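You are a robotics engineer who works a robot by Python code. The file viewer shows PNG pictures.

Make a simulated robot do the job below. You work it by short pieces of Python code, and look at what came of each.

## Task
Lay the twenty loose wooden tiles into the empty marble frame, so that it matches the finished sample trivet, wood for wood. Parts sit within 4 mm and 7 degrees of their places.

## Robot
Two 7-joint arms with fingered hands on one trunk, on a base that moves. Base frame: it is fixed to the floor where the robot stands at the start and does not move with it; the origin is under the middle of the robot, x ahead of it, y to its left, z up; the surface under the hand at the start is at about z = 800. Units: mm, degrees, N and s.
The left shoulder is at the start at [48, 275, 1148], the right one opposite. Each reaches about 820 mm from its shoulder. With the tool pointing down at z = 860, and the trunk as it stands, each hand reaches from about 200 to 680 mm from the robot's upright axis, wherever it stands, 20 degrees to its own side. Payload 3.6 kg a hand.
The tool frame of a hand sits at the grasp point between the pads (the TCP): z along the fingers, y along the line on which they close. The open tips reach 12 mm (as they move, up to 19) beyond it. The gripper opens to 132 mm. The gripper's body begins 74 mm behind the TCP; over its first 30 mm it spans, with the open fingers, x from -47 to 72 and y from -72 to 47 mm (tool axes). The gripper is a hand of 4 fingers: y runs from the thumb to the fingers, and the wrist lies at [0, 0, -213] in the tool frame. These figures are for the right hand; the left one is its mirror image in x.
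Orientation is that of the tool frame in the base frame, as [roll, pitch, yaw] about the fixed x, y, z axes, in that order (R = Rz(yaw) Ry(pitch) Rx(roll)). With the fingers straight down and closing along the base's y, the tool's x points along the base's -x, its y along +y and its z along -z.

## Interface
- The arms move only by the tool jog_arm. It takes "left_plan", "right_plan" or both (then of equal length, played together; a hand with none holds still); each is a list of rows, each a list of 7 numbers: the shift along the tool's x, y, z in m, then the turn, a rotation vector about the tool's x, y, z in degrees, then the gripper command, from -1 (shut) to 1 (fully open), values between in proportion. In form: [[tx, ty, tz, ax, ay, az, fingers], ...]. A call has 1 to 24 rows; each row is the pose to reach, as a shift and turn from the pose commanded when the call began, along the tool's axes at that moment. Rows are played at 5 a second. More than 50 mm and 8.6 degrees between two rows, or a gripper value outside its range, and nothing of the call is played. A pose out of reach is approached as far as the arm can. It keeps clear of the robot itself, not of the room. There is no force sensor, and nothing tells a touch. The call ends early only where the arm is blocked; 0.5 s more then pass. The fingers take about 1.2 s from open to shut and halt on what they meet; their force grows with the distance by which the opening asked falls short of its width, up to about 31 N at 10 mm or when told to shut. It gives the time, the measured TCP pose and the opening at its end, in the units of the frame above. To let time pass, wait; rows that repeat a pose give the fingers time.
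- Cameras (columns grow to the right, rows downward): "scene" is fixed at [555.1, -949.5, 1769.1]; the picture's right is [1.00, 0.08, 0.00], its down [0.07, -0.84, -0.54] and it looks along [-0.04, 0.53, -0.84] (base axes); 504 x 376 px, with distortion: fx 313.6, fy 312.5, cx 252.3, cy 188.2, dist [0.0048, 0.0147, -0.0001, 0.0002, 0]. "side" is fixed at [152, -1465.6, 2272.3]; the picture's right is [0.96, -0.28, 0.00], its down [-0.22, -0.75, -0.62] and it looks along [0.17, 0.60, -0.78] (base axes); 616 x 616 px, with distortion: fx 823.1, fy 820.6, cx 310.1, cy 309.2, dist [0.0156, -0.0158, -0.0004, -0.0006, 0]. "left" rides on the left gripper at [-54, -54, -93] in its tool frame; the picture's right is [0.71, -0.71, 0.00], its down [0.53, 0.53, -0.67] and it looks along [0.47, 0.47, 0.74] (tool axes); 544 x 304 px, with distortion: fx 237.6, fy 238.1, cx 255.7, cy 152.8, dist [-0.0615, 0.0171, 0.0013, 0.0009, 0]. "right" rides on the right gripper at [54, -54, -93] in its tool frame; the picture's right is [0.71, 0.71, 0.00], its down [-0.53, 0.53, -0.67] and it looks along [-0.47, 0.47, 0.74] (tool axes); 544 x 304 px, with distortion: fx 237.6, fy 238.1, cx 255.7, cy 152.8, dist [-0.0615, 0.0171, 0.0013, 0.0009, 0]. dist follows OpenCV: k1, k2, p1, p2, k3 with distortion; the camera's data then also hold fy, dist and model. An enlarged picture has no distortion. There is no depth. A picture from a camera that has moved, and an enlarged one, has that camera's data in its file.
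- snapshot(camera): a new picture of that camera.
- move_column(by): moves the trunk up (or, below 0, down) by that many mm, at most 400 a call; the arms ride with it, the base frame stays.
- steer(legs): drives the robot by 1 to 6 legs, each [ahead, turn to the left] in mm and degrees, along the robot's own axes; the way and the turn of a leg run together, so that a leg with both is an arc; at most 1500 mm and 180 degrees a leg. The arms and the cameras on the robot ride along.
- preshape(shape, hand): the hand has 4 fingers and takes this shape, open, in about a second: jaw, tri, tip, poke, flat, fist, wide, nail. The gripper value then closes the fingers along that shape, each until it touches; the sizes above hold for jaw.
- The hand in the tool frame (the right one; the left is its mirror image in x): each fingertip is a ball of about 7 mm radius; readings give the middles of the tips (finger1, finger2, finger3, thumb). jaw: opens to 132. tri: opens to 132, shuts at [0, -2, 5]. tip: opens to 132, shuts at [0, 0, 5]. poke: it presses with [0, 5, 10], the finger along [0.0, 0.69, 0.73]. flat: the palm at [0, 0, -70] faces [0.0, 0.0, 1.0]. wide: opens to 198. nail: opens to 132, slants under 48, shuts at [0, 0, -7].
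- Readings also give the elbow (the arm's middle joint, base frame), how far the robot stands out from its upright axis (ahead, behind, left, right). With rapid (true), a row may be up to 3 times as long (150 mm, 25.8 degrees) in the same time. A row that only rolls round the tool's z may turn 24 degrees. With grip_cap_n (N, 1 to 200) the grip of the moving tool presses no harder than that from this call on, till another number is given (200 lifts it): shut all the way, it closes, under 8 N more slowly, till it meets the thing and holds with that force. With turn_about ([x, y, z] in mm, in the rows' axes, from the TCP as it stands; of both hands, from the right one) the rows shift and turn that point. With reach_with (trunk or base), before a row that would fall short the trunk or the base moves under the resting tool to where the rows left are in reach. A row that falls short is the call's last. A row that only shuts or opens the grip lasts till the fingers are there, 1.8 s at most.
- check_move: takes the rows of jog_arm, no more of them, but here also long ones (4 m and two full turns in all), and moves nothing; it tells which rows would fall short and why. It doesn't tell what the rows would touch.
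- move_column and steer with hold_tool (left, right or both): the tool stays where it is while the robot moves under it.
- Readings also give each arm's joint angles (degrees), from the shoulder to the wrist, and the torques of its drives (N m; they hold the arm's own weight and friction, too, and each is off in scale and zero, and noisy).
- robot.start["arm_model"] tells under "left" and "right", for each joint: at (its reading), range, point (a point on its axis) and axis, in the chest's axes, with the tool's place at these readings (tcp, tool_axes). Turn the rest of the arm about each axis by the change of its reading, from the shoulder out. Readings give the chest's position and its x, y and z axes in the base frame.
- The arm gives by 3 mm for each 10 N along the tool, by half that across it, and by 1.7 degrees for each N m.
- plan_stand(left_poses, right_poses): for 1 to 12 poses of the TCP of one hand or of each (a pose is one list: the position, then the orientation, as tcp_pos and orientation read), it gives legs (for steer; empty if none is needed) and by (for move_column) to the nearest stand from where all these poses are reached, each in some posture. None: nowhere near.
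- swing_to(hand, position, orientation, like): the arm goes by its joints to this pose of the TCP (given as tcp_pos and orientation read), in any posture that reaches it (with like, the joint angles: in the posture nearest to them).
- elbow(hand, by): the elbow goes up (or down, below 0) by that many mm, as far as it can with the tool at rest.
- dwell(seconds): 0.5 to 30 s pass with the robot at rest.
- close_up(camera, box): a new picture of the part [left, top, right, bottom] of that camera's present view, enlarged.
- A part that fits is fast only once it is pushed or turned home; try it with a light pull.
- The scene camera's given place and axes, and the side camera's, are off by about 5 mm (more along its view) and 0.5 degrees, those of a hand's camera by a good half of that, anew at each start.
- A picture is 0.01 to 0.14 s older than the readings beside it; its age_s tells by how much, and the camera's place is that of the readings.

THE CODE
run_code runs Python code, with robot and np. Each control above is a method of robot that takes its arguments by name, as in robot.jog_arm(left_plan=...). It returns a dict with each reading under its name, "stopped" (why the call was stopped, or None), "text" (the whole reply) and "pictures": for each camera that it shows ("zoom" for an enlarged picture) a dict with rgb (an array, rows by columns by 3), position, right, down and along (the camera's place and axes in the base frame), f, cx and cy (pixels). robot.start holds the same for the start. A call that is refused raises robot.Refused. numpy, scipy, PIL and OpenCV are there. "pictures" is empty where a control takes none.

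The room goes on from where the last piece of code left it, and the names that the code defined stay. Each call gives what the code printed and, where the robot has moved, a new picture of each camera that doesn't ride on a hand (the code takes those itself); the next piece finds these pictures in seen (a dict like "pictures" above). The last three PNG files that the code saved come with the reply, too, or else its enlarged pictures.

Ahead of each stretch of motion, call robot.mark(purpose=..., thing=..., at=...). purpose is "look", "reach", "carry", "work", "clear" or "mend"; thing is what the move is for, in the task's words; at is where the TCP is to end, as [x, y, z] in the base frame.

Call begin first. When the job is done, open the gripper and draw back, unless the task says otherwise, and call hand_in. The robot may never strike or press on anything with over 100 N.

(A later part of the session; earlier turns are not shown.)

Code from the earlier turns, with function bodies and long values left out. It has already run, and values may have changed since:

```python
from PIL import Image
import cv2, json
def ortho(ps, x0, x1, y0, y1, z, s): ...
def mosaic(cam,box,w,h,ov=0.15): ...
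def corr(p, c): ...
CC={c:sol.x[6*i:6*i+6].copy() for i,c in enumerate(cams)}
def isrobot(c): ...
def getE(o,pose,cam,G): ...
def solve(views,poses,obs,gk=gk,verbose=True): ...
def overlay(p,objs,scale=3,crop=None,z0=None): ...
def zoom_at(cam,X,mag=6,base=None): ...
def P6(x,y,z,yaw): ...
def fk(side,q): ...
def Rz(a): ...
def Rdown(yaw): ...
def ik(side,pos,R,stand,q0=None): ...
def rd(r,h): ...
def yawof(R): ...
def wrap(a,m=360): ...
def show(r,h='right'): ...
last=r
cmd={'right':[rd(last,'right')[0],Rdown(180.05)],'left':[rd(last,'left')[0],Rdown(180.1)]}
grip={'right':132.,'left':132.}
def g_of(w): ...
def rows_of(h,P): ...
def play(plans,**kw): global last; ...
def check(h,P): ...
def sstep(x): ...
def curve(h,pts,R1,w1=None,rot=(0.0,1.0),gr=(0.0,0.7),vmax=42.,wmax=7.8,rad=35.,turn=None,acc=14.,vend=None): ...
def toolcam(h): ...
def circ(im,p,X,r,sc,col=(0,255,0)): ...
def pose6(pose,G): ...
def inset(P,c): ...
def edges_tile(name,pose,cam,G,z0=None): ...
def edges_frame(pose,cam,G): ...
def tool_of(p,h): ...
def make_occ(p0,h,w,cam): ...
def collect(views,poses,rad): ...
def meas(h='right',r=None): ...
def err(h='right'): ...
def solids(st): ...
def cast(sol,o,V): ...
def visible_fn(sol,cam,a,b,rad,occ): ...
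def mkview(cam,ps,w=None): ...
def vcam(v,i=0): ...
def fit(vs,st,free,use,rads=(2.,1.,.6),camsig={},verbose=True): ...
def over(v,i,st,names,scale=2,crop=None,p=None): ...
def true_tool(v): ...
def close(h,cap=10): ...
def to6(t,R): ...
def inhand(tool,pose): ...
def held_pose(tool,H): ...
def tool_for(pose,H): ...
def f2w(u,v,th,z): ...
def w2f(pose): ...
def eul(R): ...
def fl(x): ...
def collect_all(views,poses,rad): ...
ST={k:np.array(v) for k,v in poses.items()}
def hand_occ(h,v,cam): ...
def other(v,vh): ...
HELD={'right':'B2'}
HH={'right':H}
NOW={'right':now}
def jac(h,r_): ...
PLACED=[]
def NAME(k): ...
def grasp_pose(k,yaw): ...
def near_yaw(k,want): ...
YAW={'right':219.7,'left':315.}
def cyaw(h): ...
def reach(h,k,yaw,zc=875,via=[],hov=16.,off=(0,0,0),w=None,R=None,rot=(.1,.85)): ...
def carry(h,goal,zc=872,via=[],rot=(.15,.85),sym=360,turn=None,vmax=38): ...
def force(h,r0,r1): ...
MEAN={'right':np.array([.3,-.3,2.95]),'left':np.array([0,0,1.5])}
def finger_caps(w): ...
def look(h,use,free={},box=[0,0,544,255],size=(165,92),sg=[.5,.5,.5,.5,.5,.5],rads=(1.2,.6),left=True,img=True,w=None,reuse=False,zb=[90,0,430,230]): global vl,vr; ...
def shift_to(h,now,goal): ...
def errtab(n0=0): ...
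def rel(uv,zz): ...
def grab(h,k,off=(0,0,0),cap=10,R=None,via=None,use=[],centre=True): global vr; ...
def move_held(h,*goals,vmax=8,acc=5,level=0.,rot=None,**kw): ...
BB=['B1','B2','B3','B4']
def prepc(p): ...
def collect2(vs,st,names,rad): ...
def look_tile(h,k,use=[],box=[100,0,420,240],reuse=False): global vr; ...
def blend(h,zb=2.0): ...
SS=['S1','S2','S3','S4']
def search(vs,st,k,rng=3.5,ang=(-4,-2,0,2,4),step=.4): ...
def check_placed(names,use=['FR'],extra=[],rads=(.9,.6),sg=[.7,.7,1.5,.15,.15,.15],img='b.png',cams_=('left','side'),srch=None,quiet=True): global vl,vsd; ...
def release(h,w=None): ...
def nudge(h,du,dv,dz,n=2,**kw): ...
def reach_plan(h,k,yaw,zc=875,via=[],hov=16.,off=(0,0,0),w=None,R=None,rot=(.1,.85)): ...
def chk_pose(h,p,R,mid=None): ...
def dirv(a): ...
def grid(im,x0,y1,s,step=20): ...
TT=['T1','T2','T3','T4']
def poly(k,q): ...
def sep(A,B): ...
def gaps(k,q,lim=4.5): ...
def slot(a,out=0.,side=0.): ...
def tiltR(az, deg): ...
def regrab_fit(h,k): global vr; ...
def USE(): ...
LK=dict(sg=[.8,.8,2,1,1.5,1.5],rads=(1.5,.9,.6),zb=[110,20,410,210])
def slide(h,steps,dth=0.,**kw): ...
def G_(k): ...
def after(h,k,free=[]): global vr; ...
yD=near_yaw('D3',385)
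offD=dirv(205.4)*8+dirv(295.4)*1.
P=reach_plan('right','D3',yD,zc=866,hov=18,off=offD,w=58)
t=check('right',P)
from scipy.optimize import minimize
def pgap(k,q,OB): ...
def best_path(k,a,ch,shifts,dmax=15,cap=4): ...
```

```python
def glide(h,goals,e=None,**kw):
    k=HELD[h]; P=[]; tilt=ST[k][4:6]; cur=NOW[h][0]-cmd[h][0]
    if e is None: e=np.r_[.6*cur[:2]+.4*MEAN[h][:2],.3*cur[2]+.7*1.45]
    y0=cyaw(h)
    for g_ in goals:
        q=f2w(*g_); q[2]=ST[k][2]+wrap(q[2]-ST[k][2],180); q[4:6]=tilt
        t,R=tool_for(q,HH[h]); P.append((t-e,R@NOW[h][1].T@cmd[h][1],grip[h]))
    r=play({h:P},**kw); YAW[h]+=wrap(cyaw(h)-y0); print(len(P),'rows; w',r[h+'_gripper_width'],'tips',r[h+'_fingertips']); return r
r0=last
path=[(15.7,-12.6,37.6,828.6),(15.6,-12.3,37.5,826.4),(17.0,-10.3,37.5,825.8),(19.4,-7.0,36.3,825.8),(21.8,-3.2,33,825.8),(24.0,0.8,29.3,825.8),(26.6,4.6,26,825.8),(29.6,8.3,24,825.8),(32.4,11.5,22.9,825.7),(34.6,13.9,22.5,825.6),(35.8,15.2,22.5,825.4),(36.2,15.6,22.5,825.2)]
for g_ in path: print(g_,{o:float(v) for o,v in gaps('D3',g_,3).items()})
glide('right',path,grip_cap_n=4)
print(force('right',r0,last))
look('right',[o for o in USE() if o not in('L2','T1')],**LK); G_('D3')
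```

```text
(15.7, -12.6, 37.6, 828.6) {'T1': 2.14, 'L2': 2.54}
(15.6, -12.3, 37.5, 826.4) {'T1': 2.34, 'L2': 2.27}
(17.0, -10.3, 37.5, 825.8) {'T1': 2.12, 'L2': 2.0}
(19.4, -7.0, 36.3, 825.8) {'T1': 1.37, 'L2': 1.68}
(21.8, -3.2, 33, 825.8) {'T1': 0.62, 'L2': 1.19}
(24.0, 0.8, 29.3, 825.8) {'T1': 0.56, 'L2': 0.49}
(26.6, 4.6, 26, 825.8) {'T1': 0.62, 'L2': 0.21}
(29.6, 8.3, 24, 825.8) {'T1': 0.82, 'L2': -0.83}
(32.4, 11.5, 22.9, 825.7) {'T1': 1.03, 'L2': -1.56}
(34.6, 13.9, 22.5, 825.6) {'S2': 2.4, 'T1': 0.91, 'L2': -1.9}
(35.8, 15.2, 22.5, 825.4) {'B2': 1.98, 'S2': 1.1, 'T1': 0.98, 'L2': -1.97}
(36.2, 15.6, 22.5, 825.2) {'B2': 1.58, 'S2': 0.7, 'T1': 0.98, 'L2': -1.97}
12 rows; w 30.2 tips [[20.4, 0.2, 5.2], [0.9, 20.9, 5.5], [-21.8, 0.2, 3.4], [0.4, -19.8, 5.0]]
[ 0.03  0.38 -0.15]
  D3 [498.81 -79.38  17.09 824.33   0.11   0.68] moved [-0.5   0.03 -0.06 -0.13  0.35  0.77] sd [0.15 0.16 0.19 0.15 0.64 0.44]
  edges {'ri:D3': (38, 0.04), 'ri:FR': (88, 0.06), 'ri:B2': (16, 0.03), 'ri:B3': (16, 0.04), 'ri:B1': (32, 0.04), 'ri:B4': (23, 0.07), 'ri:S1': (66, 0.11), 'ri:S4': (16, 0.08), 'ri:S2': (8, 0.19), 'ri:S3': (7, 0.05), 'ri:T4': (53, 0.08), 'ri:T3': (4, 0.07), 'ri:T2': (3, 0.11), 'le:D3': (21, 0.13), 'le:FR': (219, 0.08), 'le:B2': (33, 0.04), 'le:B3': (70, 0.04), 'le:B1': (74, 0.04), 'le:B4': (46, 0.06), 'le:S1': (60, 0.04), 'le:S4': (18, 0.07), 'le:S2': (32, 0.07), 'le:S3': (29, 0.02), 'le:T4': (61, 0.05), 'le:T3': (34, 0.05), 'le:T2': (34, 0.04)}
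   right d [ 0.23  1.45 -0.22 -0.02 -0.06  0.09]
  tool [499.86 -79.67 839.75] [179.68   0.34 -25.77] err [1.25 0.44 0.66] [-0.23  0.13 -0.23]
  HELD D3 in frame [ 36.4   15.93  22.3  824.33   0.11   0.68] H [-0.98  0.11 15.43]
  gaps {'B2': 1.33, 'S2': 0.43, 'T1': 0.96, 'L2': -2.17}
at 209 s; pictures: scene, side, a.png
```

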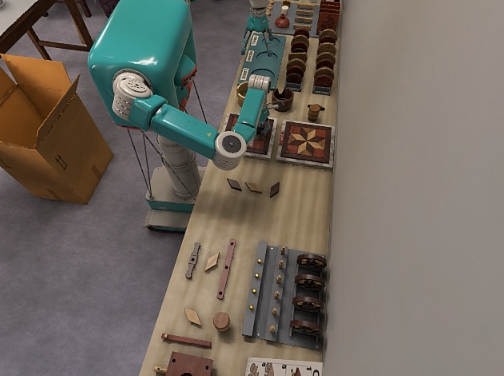

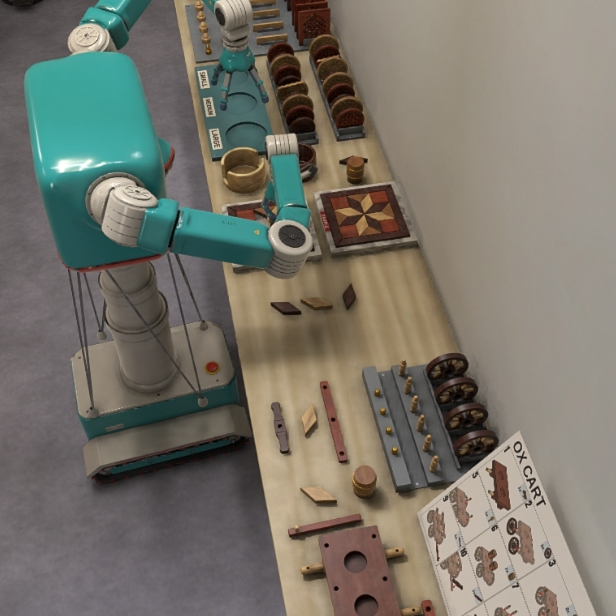

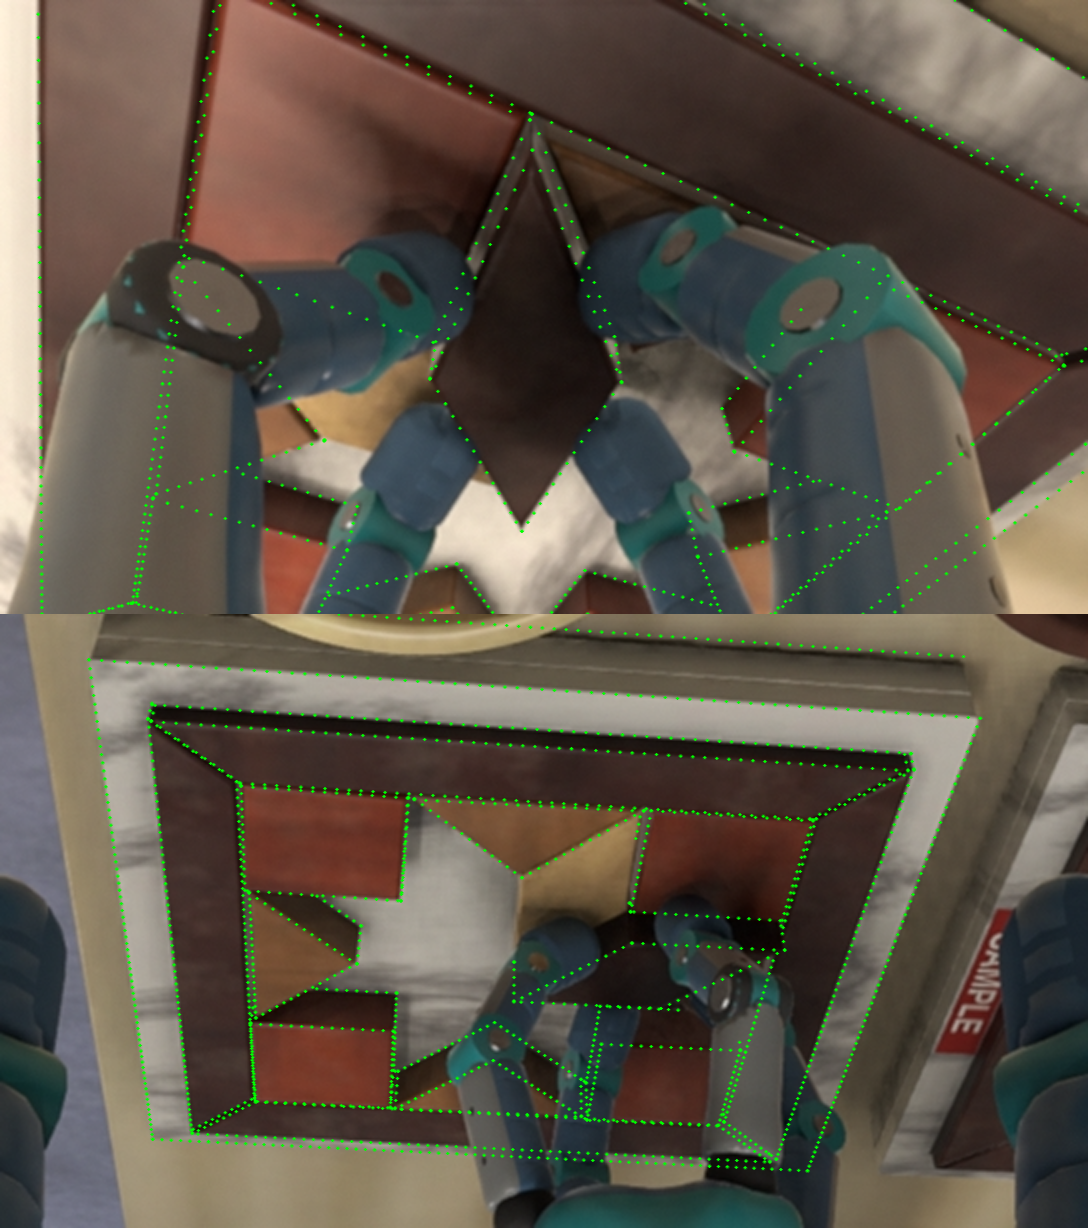

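```python
release('right',34)
ST['L2']=np.r_[f2w(15.0,36.6,68,814.65)]
after('right','D3',[])
check_placed(['D3','L2'],use=['FR']+BB,cams_=('left',))
```

```text
t 210.3 w 33.2 [[21.5, 0.0, 4.7], [-0.3, 23.5, 5.1], [-24.1, 0.0, 4.6], [0.5, -22.6, 5.4]]
(array([-1.2,  0.3]), 1)
  PLACED D3 [ 34.48  16.    22.73 814.74  -0.01   0.06]
  gaps {'B2': 3.35, 'S2': 0.16, 'T1': 2.61, 'L2': -0.72}
  PLACED D3 [ 34.56  15.7   23.39 814.69   0.     0.  ]
  PLACED L2 [ 16.67  38.62  68.82 814.65  -0.02  -0.01]
at 210 s; pictures: scene, side, c.png, b.png
```

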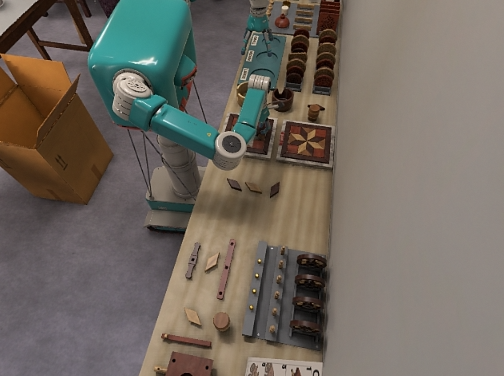

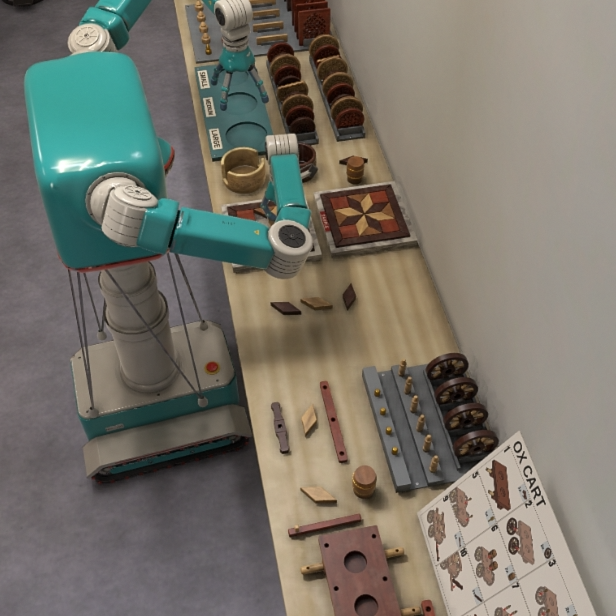

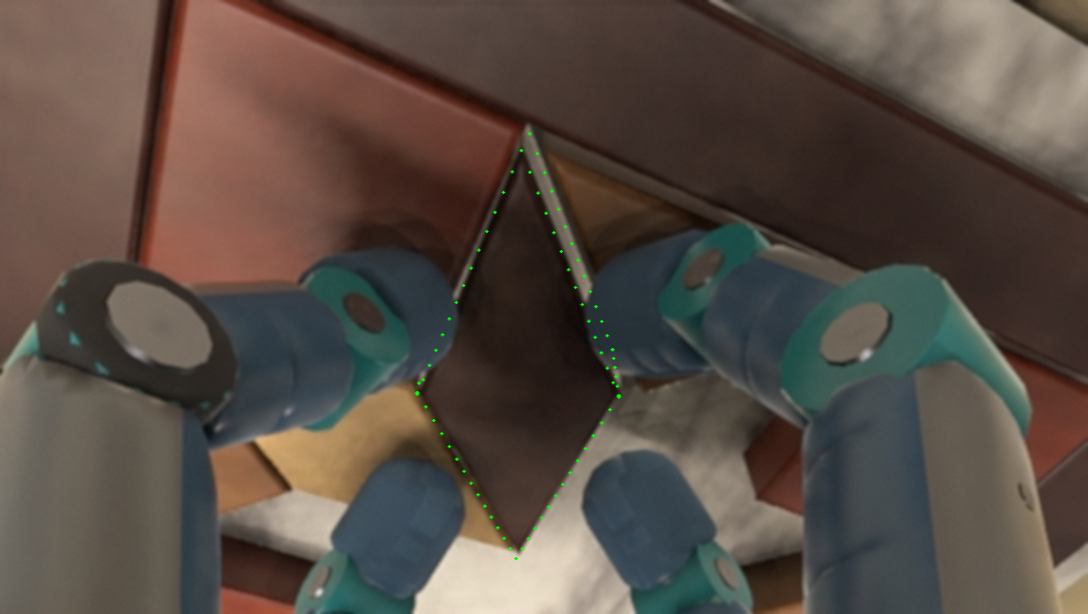

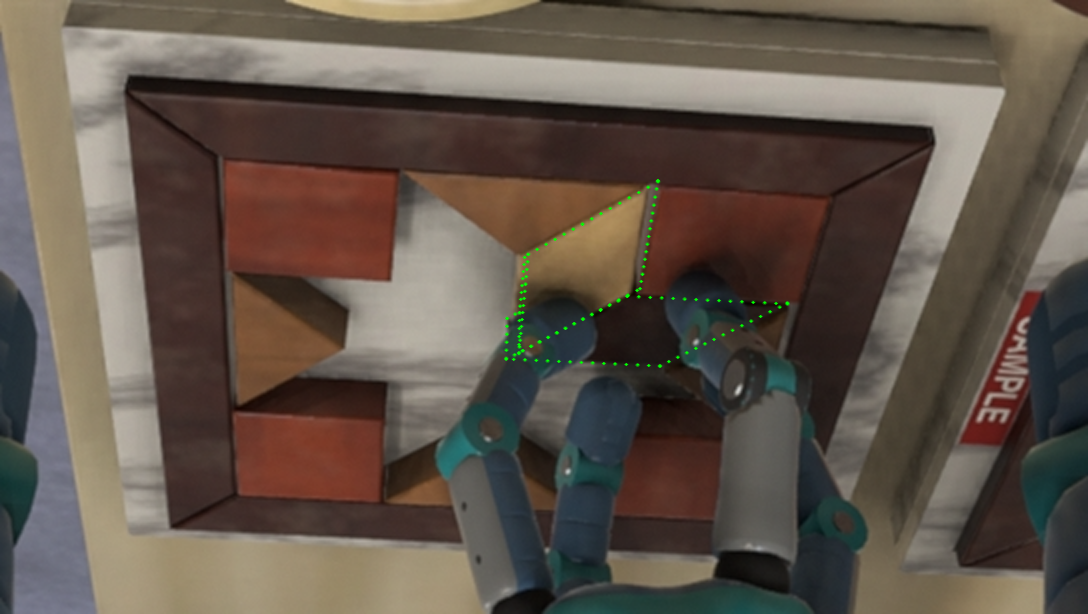

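```python
ST['L2']=np.r_[f2w(14.6,36.3,68.5,814.65)]
y4=near_yaw('L4',276)
P=reach_plan('right','L4',y4,zc=868,hov=18); t=check('right',P); print(y4,len(P),t)
if t.startswith('every'):
    r=reach('right','L4',y4,zc=868,hov=18)
    look_tile('right','L4',use=[])
    check_placed(TT+SS+['L2','D3'],use=['FR']+BB,srch=[],rads=(1.3,.9,.6))
```

```text
276.2871493278788 24 every row is in reach
right fingertips at the last pose, as now bent (base frame): [[372.0, -816.0, 830.0], [347.0, -797.0, 830.0], [367.0, -770.0, 830.0], [391.0, -792.0, 830.0]]
24 rows
t 215.5 stop None right tcp [367.5, -794.8, 835.8] [179.8, 0.0, -83.7] w 44.8 q [22.1, 94.8, -52.3, 49.6, -62.9, 69.4, -48.4]
   tips [[29.2, -0.9, 5.8], [0.3, 28.9, 4.6], [-29.7, -0.2, 5.7], [-0.2, -29.3, 5.7]] base [95.4, -6.0, 0.1] chest [104.0, -0.5, 1123.3]
  L4 [ 371.94 -793.74  -37.13] moved [1.23 0.17 1.58] sd [0.42 0.4  0.22]
  edges {'ri:L4': (56, 0.05)}
   right d [ 0.51  0.6   0.05 -0.05  0.03  0.02]
  tool [ 369.1  -794.4   836.58] [179.75  -0.02 -83.86] err [-1.31 -0.49  2.58]
  PLACED T1 [ 60.96  -1.66  91.15 814.51  -0.04  -0.01]
  PLACED T2 [ -1.02 -62.26   0.69 814.68  -0.01  -0.09]
  PLACED T3 [   0.01   61.77 -179.3   814.82   -0.06    0.02]
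  PLACED T4 [-61.23   1.13 -89.84 814.89  -0.06  -0.02]
  PLACED S1 [-51.32 -51.21   0.11 814.77  -0.04  -0.08]
  PLACED S2 [ 51.29  51.48   0.1  814.63   0.1   -0.06]
  PLACED S3 [-51.26  51.    -0.3  814.86  -0.08  -0.1 ]
  PLACED S4 [ 50.31 -51.94  90.37 814.91  -0.39   0.3 ]
  PLACED L2 [ 14.35  36.37  68.59 814.72  -0.07   0.01]
  PLACED D3 [ 34.94  16.23  23.13 815.14   0.02  -0.17]
at 216 s; pictures: scene, side, a.png, b.png
```

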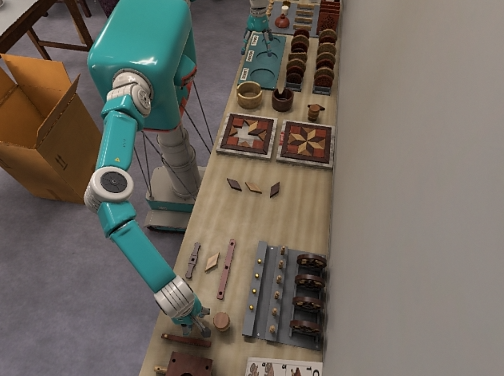

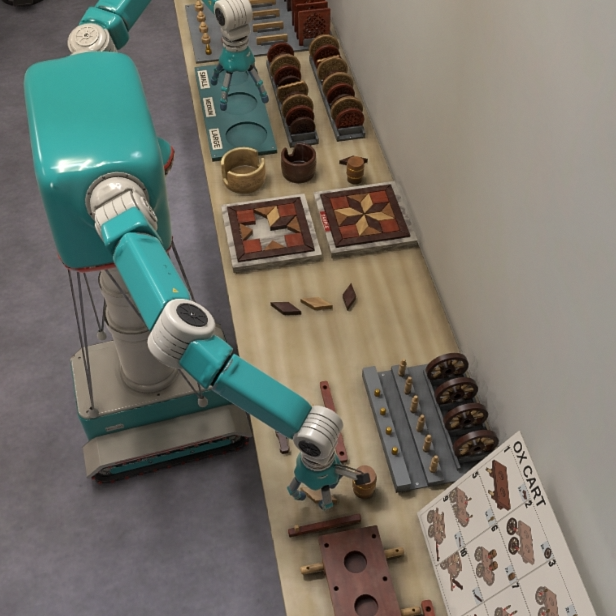

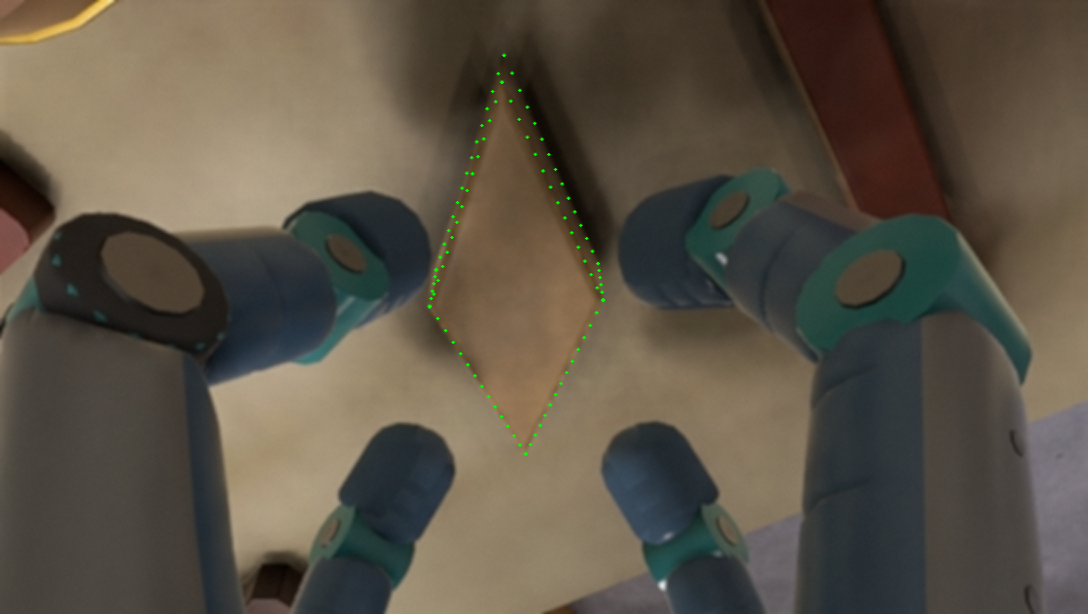

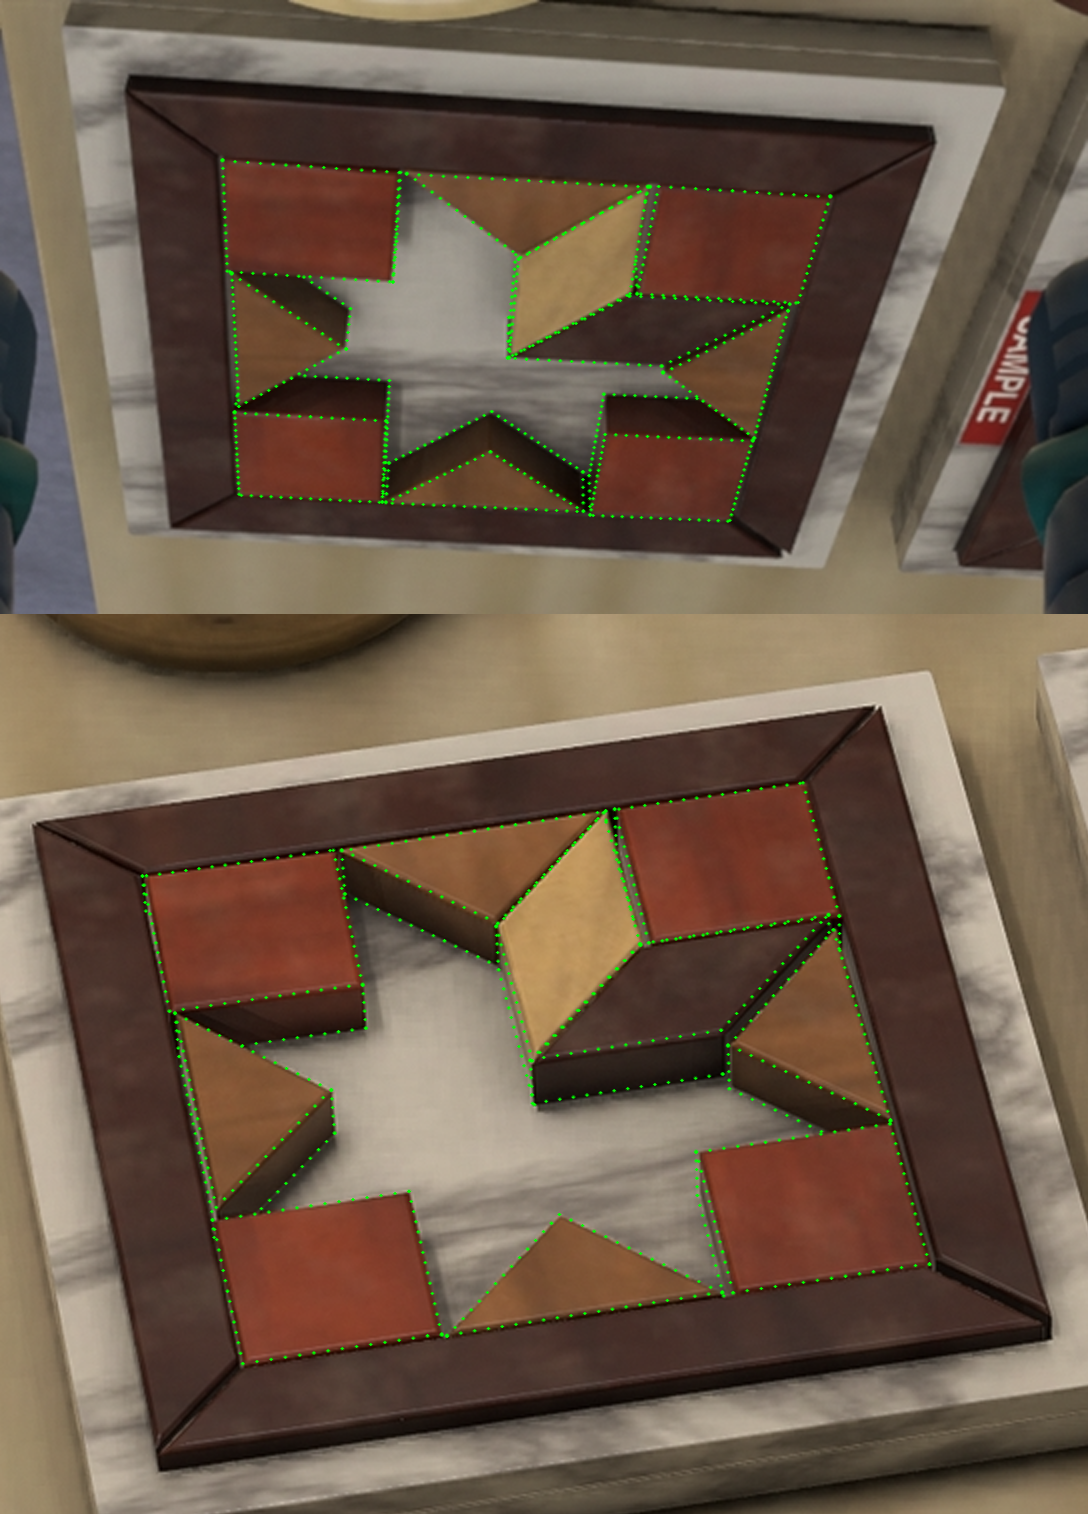

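```python
blend('right',2.0); print(NOW['right'][0]); grab('right','L4',cap=5); regrab_fit('right','L4')
QP=best_path('L4',337.5,0,[0,2,4,6,8,12],dmax=4)
```

```text
[ 369.1  -794.4   836.39]
4 rows; at grasp [ 0.83 -0.05 -0.72]
t 217.8 stop None right tcp [371.9, -794.2, 816.9] [179.8, 0.1, -82.1] w 29.1 q [22.8, 91.9, -52.6, 47.1, -64.3, 68.8, -50.6]
   tips [[21.2, 0.7, 5.1], [-0.4, 21.2, 4.9], [-19.9, -0.3, 5.2], [-0.1, -20.5, 4.8]] base [95.4, -6.0, 0.1] chest [104.0, -0.4, 1123.3]
  L4 [ 373.33 -793.22  -37.32  802.01    0.02    0.01] moved [ 0.22 -0.18 -0.18  0.01  0.02  0.01] sd [0.51 0.48 0.21 0.1  0.19 0.19]
  edges {'ri:L4': (37, 0.05)}
   right d [-0.   -0.12  0.22  0.01  0.    0.  ]
  H [ 0.01 -0.03 15.16] tool [ 373.36 -793.23  817.17]
(array([0.9, 0.6]), 1)
  L4 [ 373.61 -792.96  -36.83  802.01   -0.02    0.01] moved [-0.61 -0.34 -0.51  0.01 -0.02  0.01] sd [0.5  0.48 0.2  0.1  0.2  0.19]
  edges {'ri:L4': (45, 0.04)}
   right d [-0.13 -0.19  0.12  0.01 -0.01 -0.  ]
  H [-0.18 -0.16 15.2 ] tool [ 373.55 -793.18  817.21]
0 lat -1.82 [ 36.77 -17.05 338.63] gap -0.15
2 lat -1.02 [ 34.77 -16.25 338.63] gap 0.67
4 lat -0.25 [ 32.77 -15.48 338.44] gap 1.49
6 lat 0.36 [ 30.77 -14.87 338.44] gap 2.13
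8 lat 0.33 [ 28.77 -14.9  338.46] gap 2.13
12 lat 0.27 [ 24.77 -14.96 338.5 ] gap 2.14
at 218 s; pictures: scene, side, b.png
```

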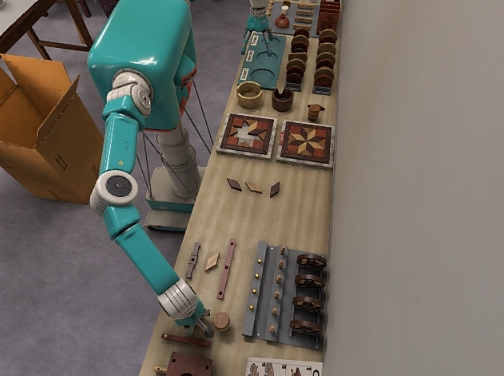

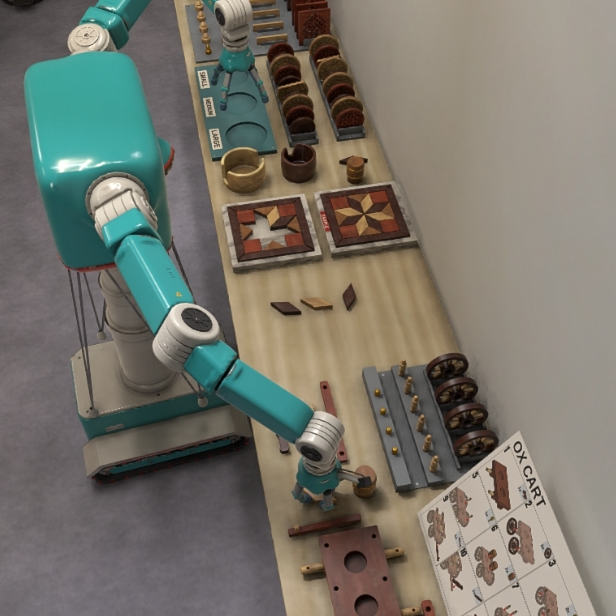

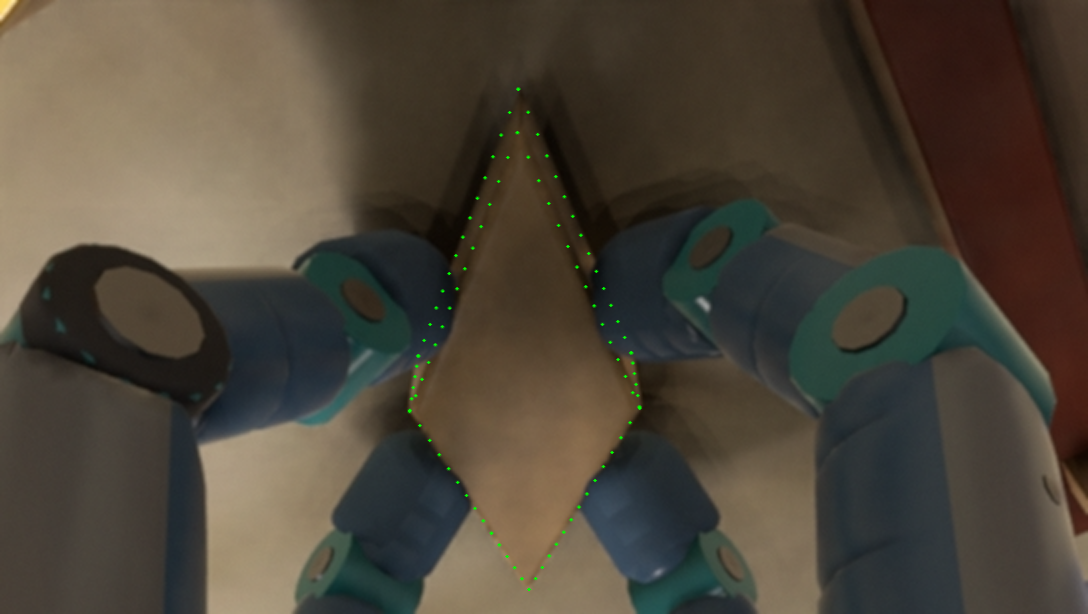

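```python
r=carry('right',(30.8,-15.0,337.8,830.8),zc=868,sym=180,rot=(.25,.9))
look('right',USE(),**LK); G_('L4')
```

```text
27 rows, yaw 287.239372137473
t 224.0 stop None right tcp [489.1, -110.1, 845.7] [179.7, 0.1, -72.7] w 29.2 q [64.4, 36.4, -61.7, 109.9, -107.1, 97.8, 63.9]
   tips [[21.2, 0.7, 5.1], [0.6, 20.0, 4.4], [-19.9, -0.3, 5.2], [-0.1, -20.5, 4.8]] base [95.4, -6.0, 0.1] chest [105.0, -1.0, 1120.5]
  L4 [ 491.11 -110.84  -27.56  831.01   -0.24    0.79] moved [ 0.46 -0.34 -0.11  0.51 -0.04  0.64] sd [0.12 0.11 0.16 0.09 0.56 0.32]
  edges {'ri:L4': (46, 0.03), 'ri:FR': (90, 0.05), 'ri:B2': (22, 0.05), 'ri:B3': (19, 0.11), 'ri:B1': (37, 0.08), 'ri:B4': (29, 0.1), 'ri:S1': (6, 0.13), 'ri:S4': (39, 0.22), 'ri:S2': (6, 0.21), 'ri:S3': (55, 0.07), 'ri:T1': (30, 0.19), 'ri:T4': (49, 0.06), 'ri:T3': (4, 0.01), 'ri:T2': (3, 0.06), 'ri:L2': (14, 0.21), 'ri:D3': (8, 0.14), 'le:L4': (39, 0.08), 'le:FR': (228, 0.07), 'le:B2': (52, 0.05), 'le:B3': (69, 0.02), 'le:B1': (65, 0.04), 'le:B4': (47, 0.06), 'le:S1': (52, 0.04), 'le:S4': (5, 0.05), 'le:S2': (42, 0.03), 'le:S3': (29, 0.03), 'le:T1': (40, 0.16), 'le:T4': (62, 0.06), 'le:T3': (36, 0.04), 'le:T2': (36, 0.06), 'le:L2': (42, 0.04), 'le:D3': (41, 0.13)}
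   right d [ 2.01  0.93  0.59  0.15 -0.02  0.02]
  tool [ 490.64 -110.69  845.68] [179.58  -0.01 -72.81] err [ 0.55 -0.78  1.28] [-0.19  0.14 -0.05]
  HELD L4 in frame [ 31.59 -16.1  -22.35 831.01  -0.24   0.79] H [ 0.28 -0.51 14.67]
  gaps {'S4': 0.78, 'T1': 2.72, 'L2': 2.94, 'D3': 3.13}
at 224 s; pictures: scene, side, a.png
```

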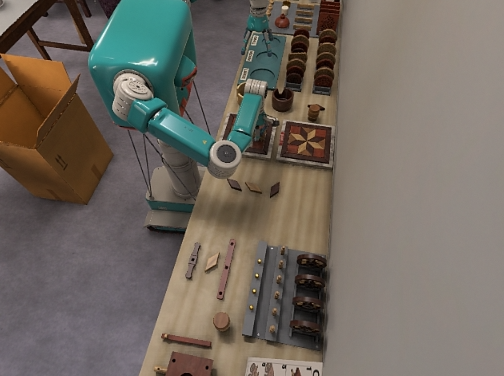

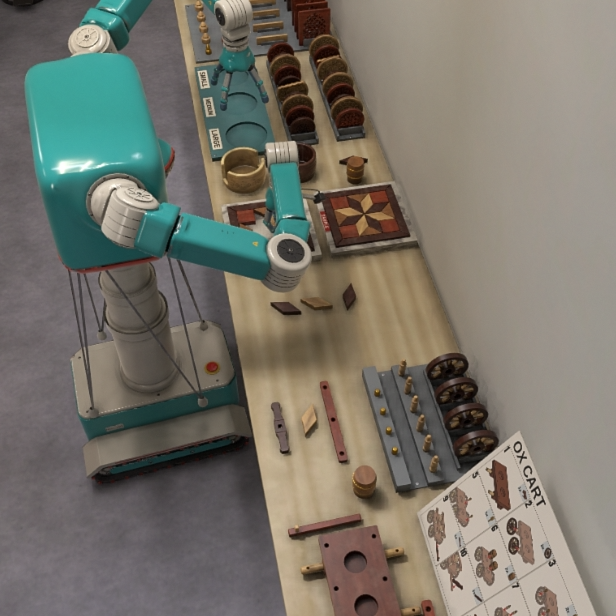

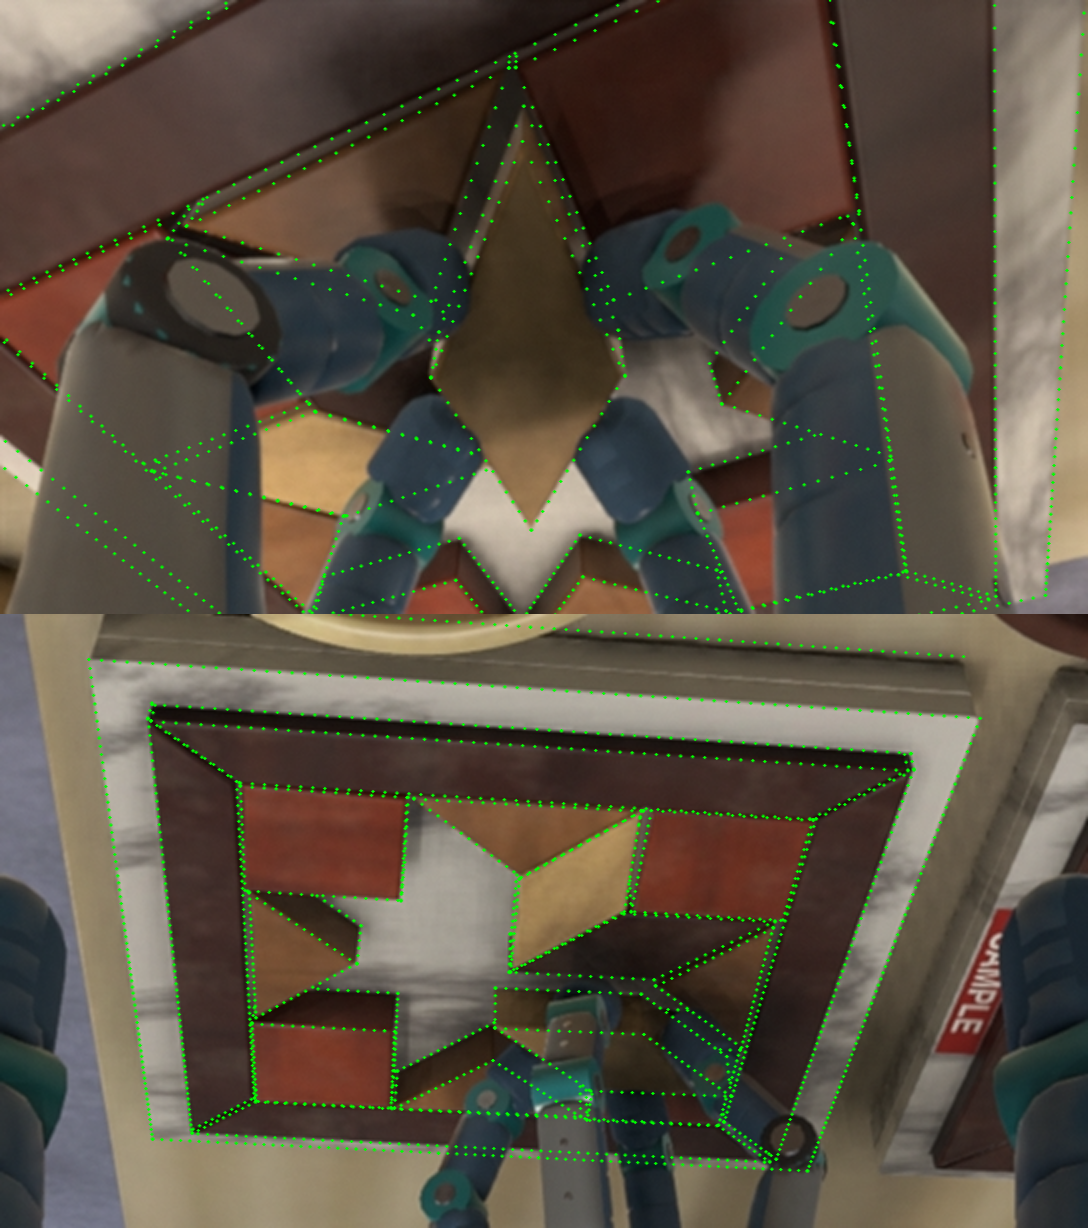

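```python
r0=last
path=[(31.2,-15.1,337.6,829.3),(31.2,-14.9,337.6,827.2),(32.2,-15.0,337.6,826.0),(34.2,-15.4,337.6,825.9),(35.6,-15.0,337.6,825.9),(36.5,-14.4,337.6,825.8),(36.9,-14.1,337.6,825.8)]
glide('right',path,grip_cap_n=4)
print(force('right',r0,last))
look('right',[o for o in USE() if o not in('T1',)],**LK); G_('L4')
```

```text
7 rows; w 29.4 tips [[21.2, 0.7, 5.1], [-0.4, 20.7, 5.4], [-19.9, -0.3, 5.2], [-0.1, -20.5, 4.8]]
[ 0.04 -0.07 -0.22]
  L4 [ 496.81 -109.89  -27.73  825.56   -0.93    0.67] moved [-0.15 -0.22 -0.18 -0.03 -0.79 -0.05] sd [0.13 0.11 0.17 0.1  0.57 0.36]
  edges {'ri:L4': (42, 0.06), 'ri:FR': (91, 0.06), 'ri:B2': (20, 0.18), 'ri:B3': (19, 0.1), 'ri:B1': (35, 0.06), 'ri:B4': (29, 0.12), 'ri:S1': (3, 0.12), 'ri:S4': (39, 0.19), 'ri:S2': (8, 0.14), 'ri:S3': (59, 0.08), 'ri:T4': (55, 0.05), 'ri:T3': (3, 0.01), 'ri:T2': (6, 0.09), 'ri:L2': (16, 0.25), 'ri:D3': (8, 0.11), 'le:L4': (29, 0.07), 'le:FR': (226, 0.07), 'le:B2': (54, 0.04), 'le:B3': (69, 0.02), 'le:B1': (65, 0.04), 'le:B4': (54, 0.07), 'le:S1': (52, 0.04), 'le:S4': (10, 0.28), 'le:S2': (42, 0.04), 'le:S3': (29, 0.03), 'le:T4': (62, 0.04), 'le:T3': (36, 0.05), 'le:T2': (43, 0.05), 'le:L2': (42, 0.03), 'le:D3': (36, 0.13)}
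   right d [ 0.44 -0.53  0.2   0.09 -0.08  0.1 ]
  tool [ 496.47 -109.55  840.26] [179.68   0.08 -72.8 ] err [ 0.88 -0.68  1.19] [-0.08  0.08  0.01]
  HELD L4 in frame [ 37.18 -14.63 -22.52 825.56  -0.93   0.67] H [ 0.44 -0.31 14.7 ]
  gaps {'B2': 0.58, 'S4': 2.11, 'T1': -2.28, 'L2': 2.21, 'D3': 1.59}
at 226 s; pictures: scene, side, a.png
```

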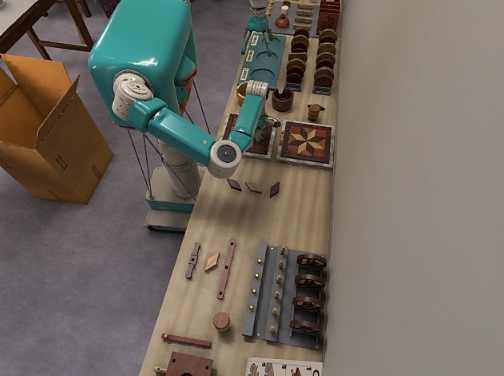

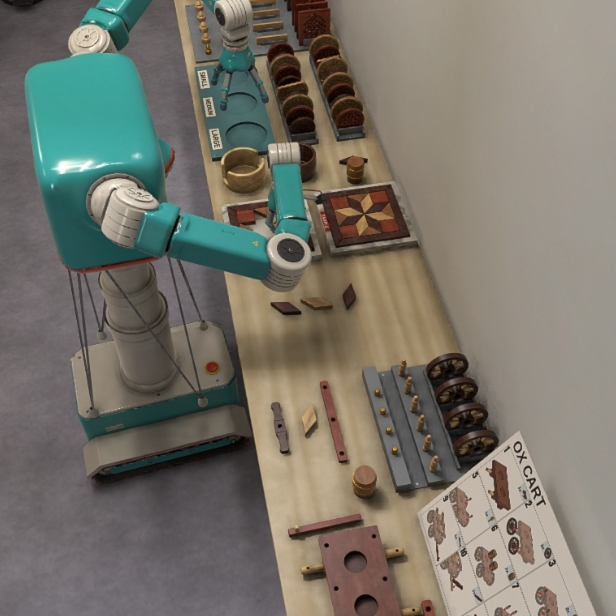

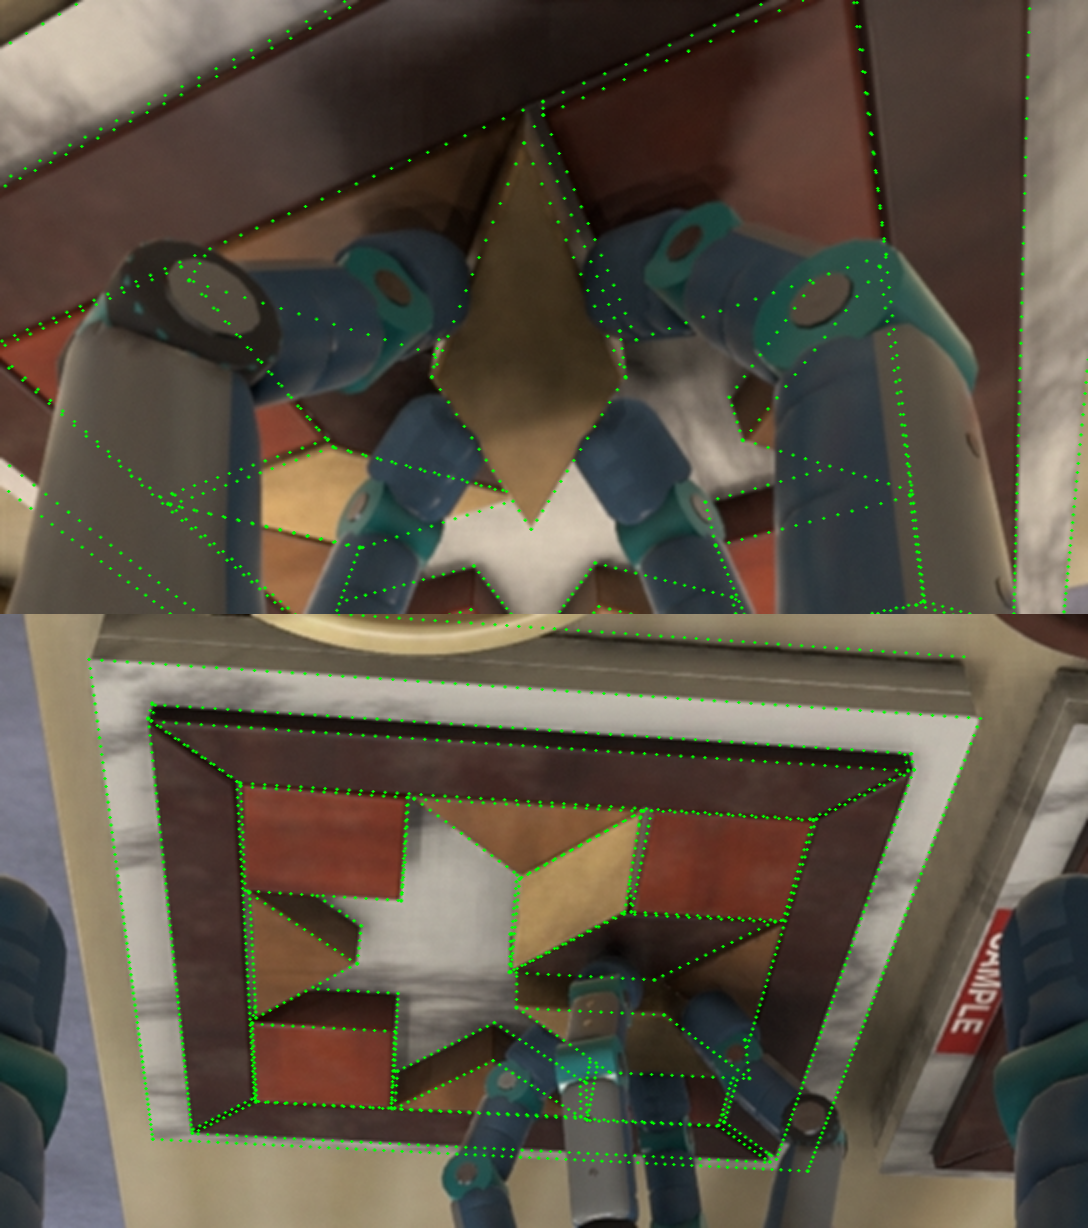

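```python
release('right',34)
ST['T1']=np.r_[f2w(62.8,-0.3,90.3,814.65)]
after('right','L4',['T1'])
check_placed(['L4','T1','D3'],use=['FR']+BB,cams_=('left',),srch=[])
```

```text
t 226.8 w 33.4 [[23.6, -0.4, 4.8], [0.1, 22.9, 4.8], [-22.4, 0.0, 5.0], [-0.3, -23.2, 4.5]]
(array([-0.6, -0. ]), 0)
  PLACED L4 [ 36.73 -14.83 -23.09 814.66  -0.01   0.02]
  PLACED T1 [ 62.69  -0.32  90.24 814.65   0.    -0.  ]
  gaps {'B2': 1.17, 'S4': 1.57, 'T1': 0.5, 'L2': 1.89, 'D3': 1.44}
  PLACED L4 [ 36.29 -15.35 -24.14 814.69  -0.01  -0.  ]
  PLACED T1 [ 63.01  -0.21  90.81 814.65  -0.     0.  ]
  PLACED D3 [ 34.33  15.54  22.99 815.19  -0.02  -0.18]
at 227 s; pictures: scene, side, c.png, b.png
```

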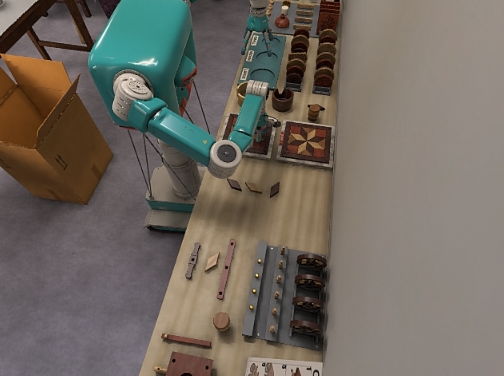

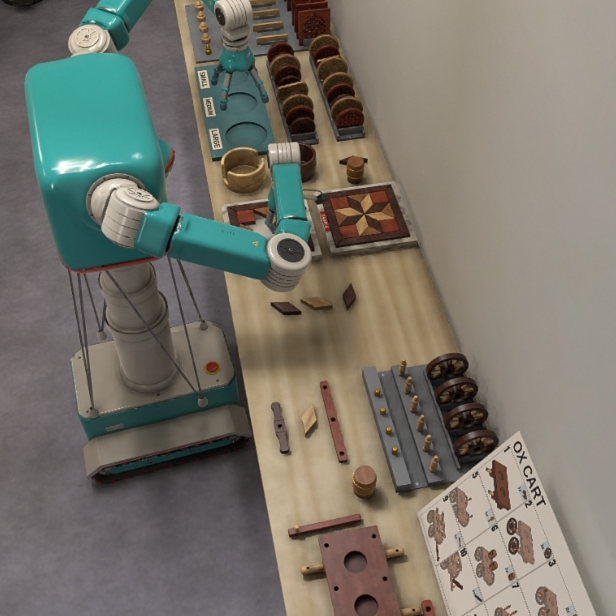

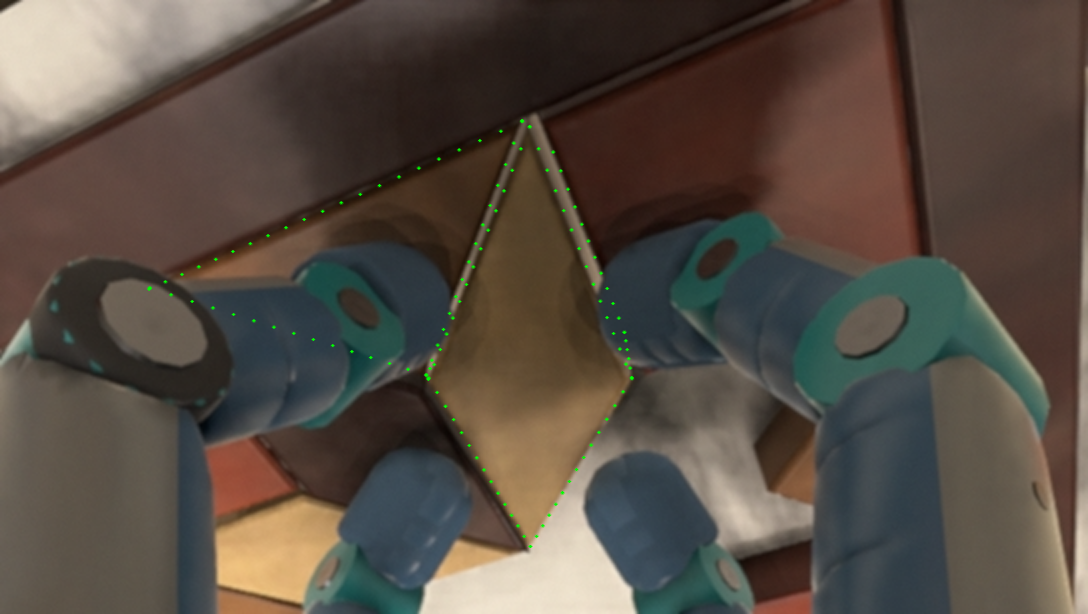

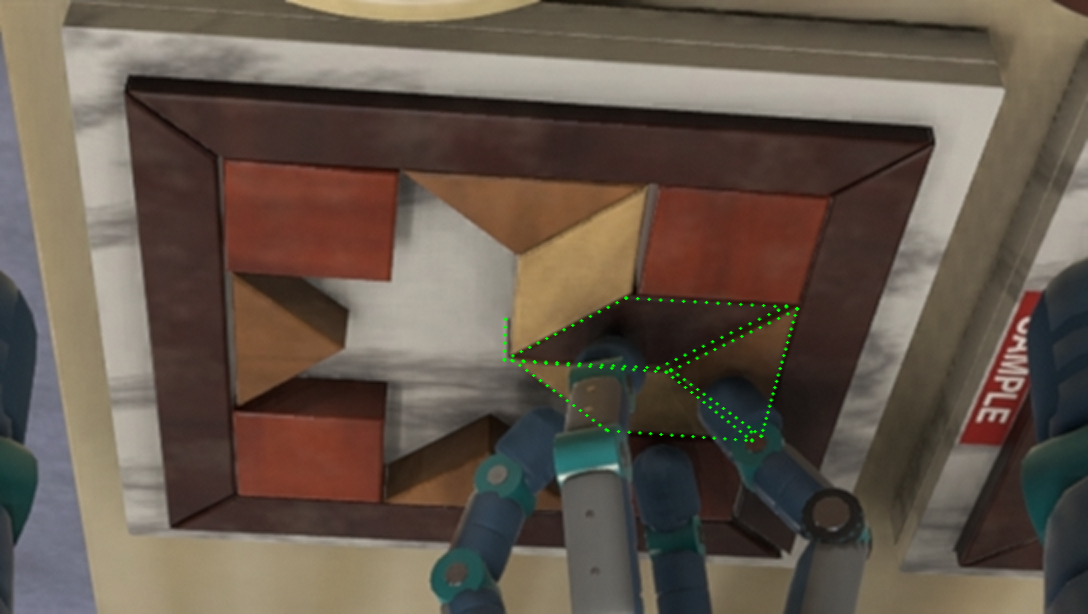

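```python
ST['L4']=np.r_[f2w(36.73,-14.83,-23.1,814.65)]; ST['D3']=np.r_[f2w(34.7,16.0,23.0,814.65)]; ST['T1']=np.r_[f2w(62.75,-0.3,90.3,814.65)]
ps=[corr(p,CC['side']) for p in mosaic('side',[215,90,400,215],103,103)]
Image.fromarray(grid(ortho(ps,380,860,-40,260,802,2.4),380,260,2.4)).save('a.png')
ps2=[corr(p,CC['scene']) for p in mosaic('scene',[225,60,345,130],84,63)]
Image.fromarray(grid(ortho(ps2,380,860,-40,260,802,2.4),380,260,2.4)).save('b.png')
p=robot.snapshot(camera='left')['pictures']['left']; Image.fromarray(cv2.resize(p['rgb'],None,fx=2,fy=2,interpolation=cv2.INTER_CUBIC)).save('c.png')
```

```text
at 227 s; pictures: a.png, b.png, c.png
```

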